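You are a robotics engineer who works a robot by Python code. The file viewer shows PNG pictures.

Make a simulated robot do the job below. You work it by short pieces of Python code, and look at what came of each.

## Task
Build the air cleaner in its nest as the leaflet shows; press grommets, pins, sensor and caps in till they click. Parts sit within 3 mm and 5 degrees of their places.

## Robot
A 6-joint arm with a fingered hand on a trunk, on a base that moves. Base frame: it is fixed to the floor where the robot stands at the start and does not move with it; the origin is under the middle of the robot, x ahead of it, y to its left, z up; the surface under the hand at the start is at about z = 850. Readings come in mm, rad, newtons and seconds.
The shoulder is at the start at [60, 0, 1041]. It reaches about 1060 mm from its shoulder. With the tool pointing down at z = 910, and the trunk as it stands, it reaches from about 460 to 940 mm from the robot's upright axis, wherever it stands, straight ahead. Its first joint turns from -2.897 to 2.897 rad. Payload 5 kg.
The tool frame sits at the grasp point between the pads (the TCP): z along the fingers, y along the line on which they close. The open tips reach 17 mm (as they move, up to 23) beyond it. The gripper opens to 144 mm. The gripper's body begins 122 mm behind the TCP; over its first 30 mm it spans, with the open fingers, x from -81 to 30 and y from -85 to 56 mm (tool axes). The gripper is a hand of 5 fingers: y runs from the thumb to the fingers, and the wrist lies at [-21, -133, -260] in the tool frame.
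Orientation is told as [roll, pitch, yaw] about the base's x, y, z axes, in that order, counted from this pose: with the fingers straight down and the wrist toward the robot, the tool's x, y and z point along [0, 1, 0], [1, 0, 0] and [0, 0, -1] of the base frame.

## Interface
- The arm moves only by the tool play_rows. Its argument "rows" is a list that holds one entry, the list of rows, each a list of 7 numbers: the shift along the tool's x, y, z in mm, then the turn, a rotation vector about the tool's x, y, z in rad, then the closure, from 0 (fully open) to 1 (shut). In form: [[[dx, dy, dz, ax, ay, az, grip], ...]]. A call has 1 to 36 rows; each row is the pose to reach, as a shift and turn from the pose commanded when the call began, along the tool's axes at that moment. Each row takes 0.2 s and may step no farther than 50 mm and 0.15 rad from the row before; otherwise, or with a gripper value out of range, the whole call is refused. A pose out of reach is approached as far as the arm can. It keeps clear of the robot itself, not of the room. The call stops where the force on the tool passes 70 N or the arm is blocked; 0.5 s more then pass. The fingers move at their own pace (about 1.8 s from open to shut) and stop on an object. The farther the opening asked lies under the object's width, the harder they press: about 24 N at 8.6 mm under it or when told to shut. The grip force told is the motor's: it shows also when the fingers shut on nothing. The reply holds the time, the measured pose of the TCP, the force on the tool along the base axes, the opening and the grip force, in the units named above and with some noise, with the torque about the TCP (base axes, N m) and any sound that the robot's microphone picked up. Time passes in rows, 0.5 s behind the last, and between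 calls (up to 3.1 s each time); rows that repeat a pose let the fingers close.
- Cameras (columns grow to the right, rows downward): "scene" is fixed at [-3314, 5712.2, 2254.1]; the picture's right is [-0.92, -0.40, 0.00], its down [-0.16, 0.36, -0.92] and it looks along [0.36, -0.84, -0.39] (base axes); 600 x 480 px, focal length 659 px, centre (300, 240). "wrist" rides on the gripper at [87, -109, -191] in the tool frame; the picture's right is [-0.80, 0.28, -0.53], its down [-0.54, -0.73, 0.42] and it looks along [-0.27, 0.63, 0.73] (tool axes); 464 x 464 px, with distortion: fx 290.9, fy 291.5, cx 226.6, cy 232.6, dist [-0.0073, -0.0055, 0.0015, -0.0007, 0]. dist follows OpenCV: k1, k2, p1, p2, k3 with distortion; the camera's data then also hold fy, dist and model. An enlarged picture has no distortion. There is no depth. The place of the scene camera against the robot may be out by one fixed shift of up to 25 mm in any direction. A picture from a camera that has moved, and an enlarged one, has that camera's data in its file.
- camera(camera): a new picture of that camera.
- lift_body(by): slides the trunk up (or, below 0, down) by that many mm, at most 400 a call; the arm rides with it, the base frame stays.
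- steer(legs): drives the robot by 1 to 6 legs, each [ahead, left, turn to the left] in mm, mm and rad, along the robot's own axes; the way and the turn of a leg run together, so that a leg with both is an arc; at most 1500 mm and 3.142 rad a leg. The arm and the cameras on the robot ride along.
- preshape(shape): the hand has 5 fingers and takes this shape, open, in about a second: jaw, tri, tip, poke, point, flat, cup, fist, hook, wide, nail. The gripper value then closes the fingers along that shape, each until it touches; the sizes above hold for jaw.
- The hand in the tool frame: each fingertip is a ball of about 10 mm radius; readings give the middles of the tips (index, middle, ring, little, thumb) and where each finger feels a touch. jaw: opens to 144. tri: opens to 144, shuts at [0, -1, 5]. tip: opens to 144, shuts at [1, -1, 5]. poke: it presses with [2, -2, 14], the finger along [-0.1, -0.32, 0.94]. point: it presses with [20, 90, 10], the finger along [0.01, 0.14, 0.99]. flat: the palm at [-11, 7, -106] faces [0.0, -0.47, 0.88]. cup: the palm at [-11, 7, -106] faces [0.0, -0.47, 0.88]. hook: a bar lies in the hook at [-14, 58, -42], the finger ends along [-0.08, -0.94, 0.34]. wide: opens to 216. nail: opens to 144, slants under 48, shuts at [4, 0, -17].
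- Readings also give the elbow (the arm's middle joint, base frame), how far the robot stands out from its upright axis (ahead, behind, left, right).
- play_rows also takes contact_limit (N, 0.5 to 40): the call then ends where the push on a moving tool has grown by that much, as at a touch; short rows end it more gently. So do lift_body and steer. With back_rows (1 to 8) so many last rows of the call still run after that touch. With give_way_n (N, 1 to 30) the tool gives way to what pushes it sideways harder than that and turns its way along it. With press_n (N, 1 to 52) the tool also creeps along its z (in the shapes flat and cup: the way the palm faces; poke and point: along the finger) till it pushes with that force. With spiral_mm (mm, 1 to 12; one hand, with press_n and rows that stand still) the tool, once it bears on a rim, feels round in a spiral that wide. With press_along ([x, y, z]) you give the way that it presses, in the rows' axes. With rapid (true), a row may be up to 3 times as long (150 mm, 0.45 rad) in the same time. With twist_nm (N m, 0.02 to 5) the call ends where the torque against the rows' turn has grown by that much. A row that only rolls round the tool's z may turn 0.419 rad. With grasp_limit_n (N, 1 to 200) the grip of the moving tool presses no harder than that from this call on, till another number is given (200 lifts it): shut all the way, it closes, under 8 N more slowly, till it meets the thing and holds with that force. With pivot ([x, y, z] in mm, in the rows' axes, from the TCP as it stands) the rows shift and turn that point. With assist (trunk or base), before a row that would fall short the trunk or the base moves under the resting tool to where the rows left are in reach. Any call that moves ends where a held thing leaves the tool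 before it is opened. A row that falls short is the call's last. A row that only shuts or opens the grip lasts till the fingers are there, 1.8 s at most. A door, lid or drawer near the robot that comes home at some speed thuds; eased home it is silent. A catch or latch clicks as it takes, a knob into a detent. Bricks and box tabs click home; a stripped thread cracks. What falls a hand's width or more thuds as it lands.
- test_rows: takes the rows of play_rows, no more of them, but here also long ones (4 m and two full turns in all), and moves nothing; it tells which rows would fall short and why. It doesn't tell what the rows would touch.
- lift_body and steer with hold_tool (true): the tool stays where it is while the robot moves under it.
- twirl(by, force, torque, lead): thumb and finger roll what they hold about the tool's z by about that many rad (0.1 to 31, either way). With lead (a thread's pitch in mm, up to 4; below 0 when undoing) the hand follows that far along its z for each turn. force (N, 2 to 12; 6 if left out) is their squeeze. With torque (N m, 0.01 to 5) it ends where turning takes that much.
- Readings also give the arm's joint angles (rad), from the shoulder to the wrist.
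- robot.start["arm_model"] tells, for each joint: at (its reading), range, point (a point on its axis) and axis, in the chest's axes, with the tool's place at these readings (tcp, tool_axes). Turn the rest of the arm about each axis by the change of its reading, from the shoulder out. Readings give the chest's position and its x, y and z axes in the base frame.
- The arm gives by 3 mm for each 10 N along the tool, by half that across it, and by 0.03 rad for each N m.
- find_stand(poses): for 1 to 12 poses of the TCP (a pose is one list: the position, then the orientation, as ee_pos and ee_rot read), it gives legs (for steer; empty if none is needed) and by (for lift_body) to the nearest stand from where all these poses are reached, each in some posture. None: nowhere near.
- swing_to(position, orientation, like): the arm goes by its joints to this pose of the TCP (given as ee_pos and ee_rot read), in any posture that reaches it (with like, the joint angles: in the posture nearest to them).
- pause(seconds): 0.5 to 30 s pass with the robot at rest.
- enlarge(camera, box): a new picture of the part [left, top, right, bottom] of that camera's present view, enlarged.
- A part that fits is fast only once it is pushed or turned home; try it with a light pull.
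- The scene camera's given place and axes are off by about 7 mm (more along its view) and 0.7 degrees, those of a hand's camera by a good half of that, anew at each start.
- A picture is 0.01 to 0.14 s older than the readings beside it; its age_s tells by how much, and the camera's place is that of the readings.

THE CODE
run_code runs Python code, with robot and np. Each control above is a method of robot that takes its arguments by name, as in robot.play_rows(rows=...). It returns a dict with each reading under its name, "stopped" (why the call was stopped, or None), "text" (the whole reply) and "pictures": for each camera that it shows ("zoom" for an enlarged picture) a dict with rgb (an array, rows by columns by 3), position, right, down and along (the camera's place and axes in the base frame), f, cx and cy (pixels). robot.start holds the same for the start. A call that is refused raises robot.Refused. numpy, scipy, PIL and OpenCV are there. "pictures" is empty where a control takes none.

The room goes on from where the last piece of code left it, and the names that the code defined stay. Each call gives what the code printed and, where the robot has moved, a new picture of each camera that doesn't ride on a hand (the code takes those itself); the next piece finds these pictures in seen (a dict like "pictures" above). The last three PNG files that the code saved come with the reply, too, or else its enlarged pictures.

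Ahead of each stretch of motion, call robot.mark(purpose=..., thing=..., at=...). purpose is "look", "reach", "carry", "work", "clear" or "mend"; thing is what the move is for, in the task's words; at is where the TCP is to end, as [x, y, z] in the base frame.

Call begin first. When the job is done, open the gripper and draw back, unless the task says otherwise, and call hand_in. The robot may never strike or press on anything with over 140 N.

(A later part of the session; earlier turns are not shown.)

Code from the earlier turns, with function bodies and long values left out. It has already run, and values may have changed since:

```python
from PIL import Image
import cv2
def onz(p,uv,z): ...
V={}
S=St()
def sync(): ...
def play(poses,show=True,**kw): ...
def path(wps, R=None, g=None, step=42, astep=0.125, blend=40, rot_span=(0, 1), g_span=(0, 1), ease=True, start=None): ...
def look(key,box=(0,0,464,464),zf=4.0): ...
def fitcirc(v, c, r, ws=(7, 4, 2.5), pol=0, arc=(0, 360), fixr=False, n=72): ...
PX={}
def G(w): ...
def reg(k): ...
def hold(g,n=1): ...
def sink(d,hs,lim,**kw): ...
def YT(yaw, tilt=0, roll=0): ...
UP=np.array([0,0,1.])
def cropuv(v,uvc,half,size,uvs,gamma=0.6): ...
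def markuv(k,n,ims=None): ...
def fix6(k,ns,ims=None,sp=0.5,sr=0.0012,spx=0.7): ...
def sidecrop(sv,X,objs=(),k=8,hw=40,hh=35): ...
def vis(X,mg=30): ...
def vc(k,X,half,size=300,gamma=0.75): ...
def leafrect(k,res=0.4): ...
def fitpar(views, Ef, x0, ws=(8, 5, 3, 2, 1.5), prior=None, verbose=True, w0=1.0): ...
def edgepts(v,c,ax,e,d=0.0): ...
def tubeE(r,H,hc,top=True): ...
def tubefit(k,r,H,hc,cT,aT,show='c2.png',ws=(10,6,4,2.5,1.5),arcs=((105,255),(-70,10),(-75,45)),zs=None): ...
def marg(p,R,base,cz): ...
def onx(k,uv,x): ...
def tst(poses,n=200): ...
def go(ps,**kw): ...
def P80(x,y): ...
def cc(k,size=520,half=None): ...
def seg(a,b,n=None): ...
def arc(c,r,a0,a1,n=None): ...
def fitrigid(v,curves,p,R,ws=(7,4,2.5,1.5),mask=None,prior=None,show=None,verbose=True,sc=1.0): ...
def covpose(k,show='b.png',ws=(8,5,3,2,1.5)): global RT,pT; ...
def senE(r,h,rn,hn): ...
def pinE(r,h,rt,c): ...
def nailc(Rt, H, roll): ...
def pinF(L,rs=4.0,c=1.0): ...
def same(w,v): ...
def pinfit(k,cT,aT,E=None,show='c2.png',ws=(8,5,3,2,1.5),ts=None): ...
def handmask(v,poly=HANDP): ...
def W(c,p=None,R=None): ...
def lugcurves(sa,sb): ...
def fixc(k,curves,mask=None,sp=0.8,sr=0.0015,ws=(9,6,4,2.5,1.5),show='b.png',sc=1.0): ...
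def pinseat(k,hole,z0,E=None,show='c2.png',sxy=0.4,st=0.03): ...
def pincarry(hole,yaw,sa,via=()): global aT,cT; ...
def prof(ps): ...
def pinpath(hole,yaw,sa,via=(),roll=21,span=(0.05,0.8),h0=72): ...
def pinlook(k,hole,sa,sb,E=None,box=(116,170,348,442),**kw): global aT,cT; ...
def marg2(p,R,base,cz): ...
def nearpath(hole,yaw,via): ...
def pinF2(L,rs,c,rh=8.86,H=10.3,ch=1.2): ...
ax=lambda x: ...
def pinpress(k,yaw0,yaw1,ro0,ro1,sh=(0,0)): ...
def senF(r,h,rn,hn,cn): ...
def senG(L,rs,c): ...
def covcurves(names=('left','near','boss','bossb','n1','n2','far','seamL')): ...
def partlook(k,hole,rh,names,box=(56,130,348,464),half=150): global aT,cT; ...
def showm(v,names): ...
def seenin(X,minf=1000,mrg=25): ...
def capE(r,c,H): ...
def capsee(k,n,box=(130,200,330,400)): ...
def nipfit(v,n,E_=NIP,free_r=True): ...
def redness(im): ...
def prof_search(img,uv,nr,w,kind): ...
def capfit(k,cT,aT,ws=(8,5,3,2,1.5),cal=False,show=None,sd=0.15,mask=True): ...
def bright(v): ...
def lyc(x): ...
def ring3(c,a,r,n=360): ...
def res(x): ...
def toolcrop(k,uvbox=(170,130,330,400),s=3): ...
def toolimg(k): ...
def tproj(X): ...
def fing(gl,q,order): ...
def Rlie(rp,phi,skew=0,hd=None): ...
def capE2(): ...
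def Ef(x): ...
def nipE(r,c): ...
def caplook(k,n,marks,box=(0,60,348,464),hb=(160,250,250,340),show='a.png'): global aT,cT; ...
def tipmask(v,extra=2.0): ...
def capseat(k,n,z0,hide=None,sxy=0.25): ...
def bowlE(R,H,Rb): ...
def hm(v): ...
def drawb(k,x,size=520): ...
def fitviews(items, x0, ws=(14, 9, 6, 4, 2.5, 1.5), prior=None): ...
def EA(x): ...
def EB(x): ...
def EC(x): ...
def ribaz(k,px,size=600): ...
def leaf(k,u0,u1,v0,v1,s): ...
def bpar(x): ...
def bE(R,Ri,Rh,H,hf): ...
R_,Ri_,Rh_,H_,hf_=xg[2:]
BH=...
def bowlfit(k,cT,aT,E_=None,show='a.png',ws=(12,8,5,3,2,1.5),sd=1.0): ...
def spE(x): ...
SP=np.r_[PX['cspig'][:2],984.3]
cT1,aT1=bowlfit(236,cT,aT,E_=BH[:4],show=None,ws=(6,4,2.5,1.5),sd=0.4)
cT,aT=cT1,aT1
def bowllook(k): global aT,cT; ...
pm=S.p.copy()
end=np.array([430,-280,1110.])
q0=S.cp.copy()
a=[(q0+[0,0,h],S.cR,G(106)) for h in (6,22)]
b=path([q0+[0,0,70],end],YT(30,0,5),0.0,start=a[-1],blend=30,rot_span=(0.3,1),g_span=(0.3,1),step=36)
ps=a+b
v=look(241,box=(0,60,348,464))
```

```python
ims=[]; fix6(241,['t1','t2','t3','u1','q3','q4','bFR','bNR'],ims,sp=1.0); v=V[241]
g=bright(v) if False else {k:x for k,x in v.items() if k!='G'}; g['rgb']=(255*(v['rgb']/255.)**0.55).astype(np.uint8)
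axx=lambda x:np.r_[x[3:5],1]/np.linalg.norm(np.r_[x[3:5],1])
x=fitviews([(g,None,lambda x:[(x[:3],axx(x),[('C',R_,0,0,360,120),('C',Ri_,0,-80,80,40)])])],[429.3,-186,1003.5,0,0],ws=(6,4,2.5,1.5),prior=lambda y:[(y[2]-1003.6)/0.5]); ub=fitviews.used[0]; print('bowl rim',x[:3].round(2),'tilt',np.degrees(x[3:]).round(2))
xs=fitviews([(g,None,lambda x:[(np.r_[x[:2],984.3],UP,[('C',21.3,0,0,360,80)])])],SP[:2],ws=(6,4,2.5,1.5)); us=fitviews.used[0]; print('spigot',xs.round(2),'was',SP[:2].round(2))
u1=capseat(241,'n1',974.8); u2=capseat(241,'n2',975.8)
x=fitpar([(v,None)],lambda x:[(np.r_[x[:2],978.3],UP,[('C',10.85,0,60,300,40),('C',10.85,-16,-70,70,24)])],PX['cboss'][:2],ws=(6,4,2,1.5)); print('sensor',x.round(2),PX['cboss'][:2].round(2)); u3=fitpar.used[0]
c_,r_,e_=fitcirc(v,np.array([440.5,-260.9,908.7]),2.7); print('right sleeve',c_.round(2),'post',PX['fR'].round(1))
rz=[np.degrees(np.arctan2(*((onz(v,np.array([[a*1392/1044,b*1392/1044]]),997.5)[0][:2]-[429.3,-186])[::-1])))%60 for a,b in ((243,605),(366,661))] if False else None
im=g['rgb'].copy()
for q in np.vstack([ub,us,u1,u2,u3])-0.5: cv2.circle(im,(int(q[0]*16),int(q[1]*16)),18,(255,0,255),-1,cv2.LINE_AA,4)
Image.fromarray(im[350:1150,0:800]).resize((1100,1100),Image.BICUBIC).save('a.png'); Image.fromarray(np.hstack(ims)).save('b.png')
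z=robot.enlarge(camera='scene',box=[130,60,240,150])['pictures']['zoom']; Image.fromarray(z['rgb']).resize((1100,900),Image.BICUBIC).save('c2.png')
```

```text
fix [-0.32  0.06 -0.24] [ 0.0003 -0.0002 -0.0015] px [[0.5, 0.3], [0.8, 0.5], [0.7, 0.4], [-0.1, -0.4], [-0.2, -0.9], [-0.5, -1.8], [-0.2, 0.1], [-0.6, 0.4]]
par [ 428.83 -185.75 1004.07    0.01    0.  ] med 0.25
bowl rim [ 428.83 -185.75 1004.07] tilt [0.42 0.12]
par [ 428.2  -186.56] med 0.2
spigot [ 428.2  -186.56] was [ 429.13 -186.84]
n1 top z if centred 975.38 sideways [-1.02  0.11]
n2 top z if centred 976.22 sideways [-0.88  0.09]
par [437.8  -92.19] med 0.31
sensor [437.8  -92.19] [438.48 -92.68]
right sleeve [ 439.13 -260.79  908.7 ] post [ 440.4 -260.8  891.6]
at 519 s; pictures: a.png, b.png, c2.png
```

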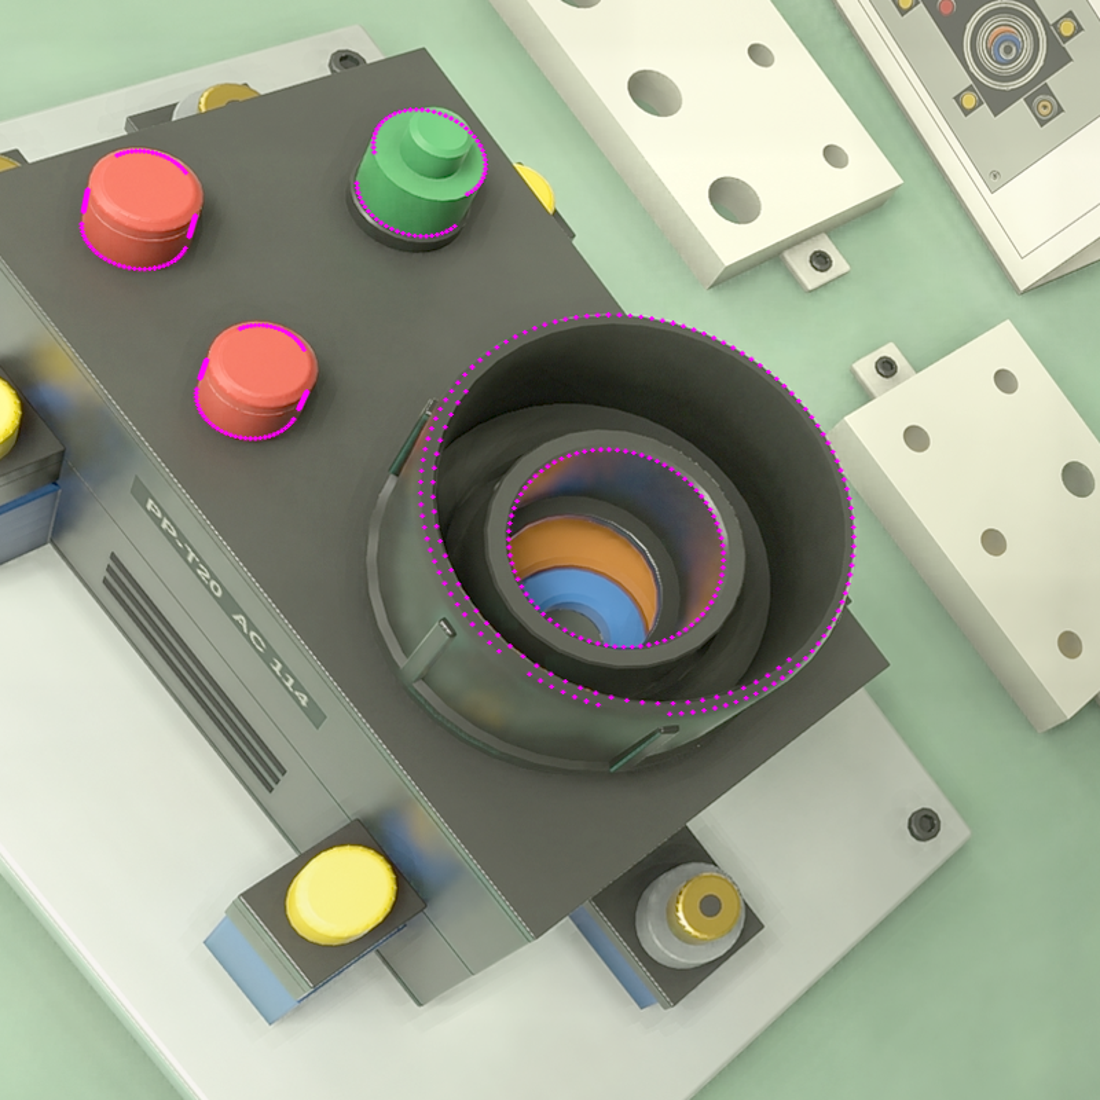

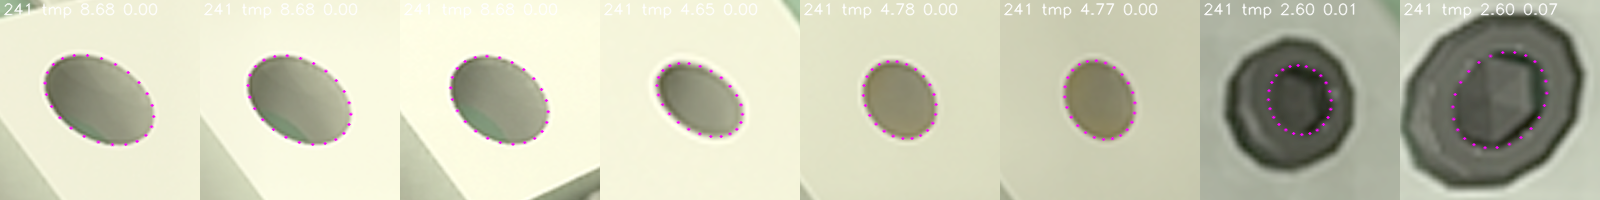

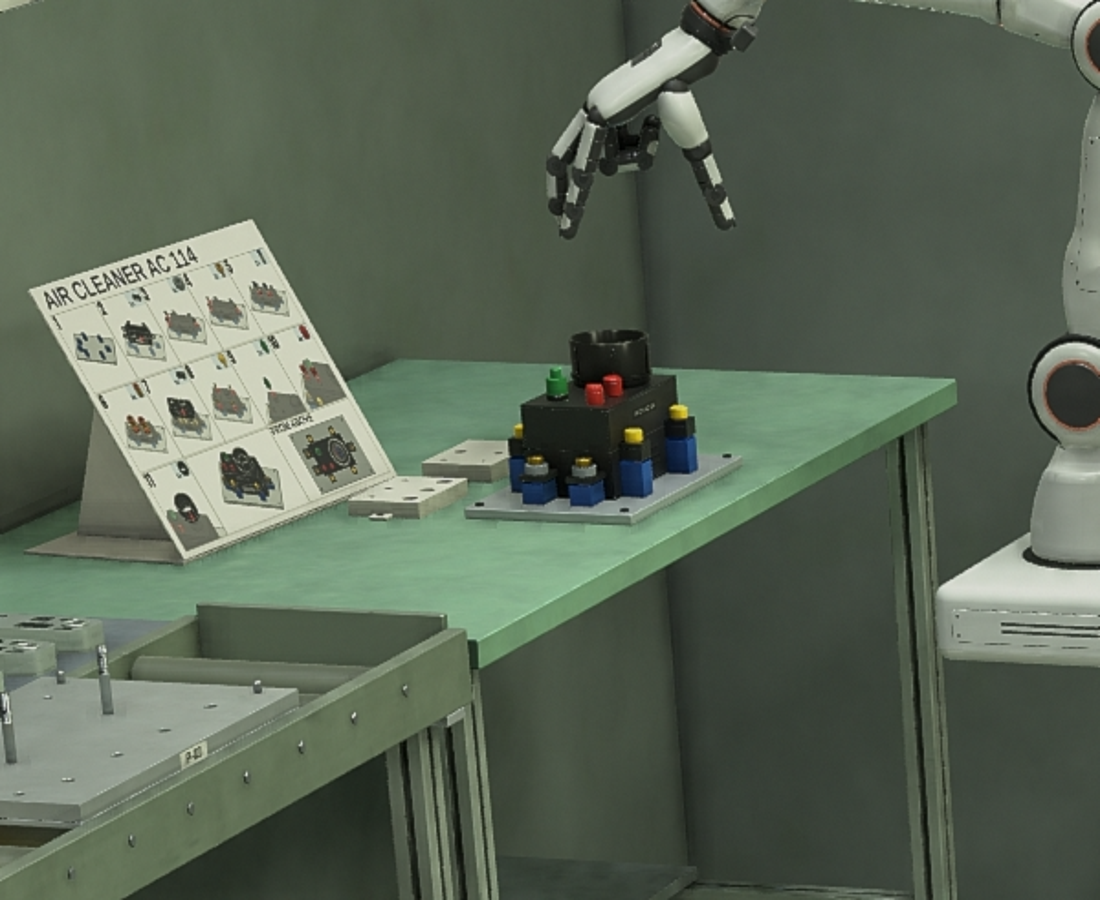

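Request:
hand_in()

```text
Handed in.
```

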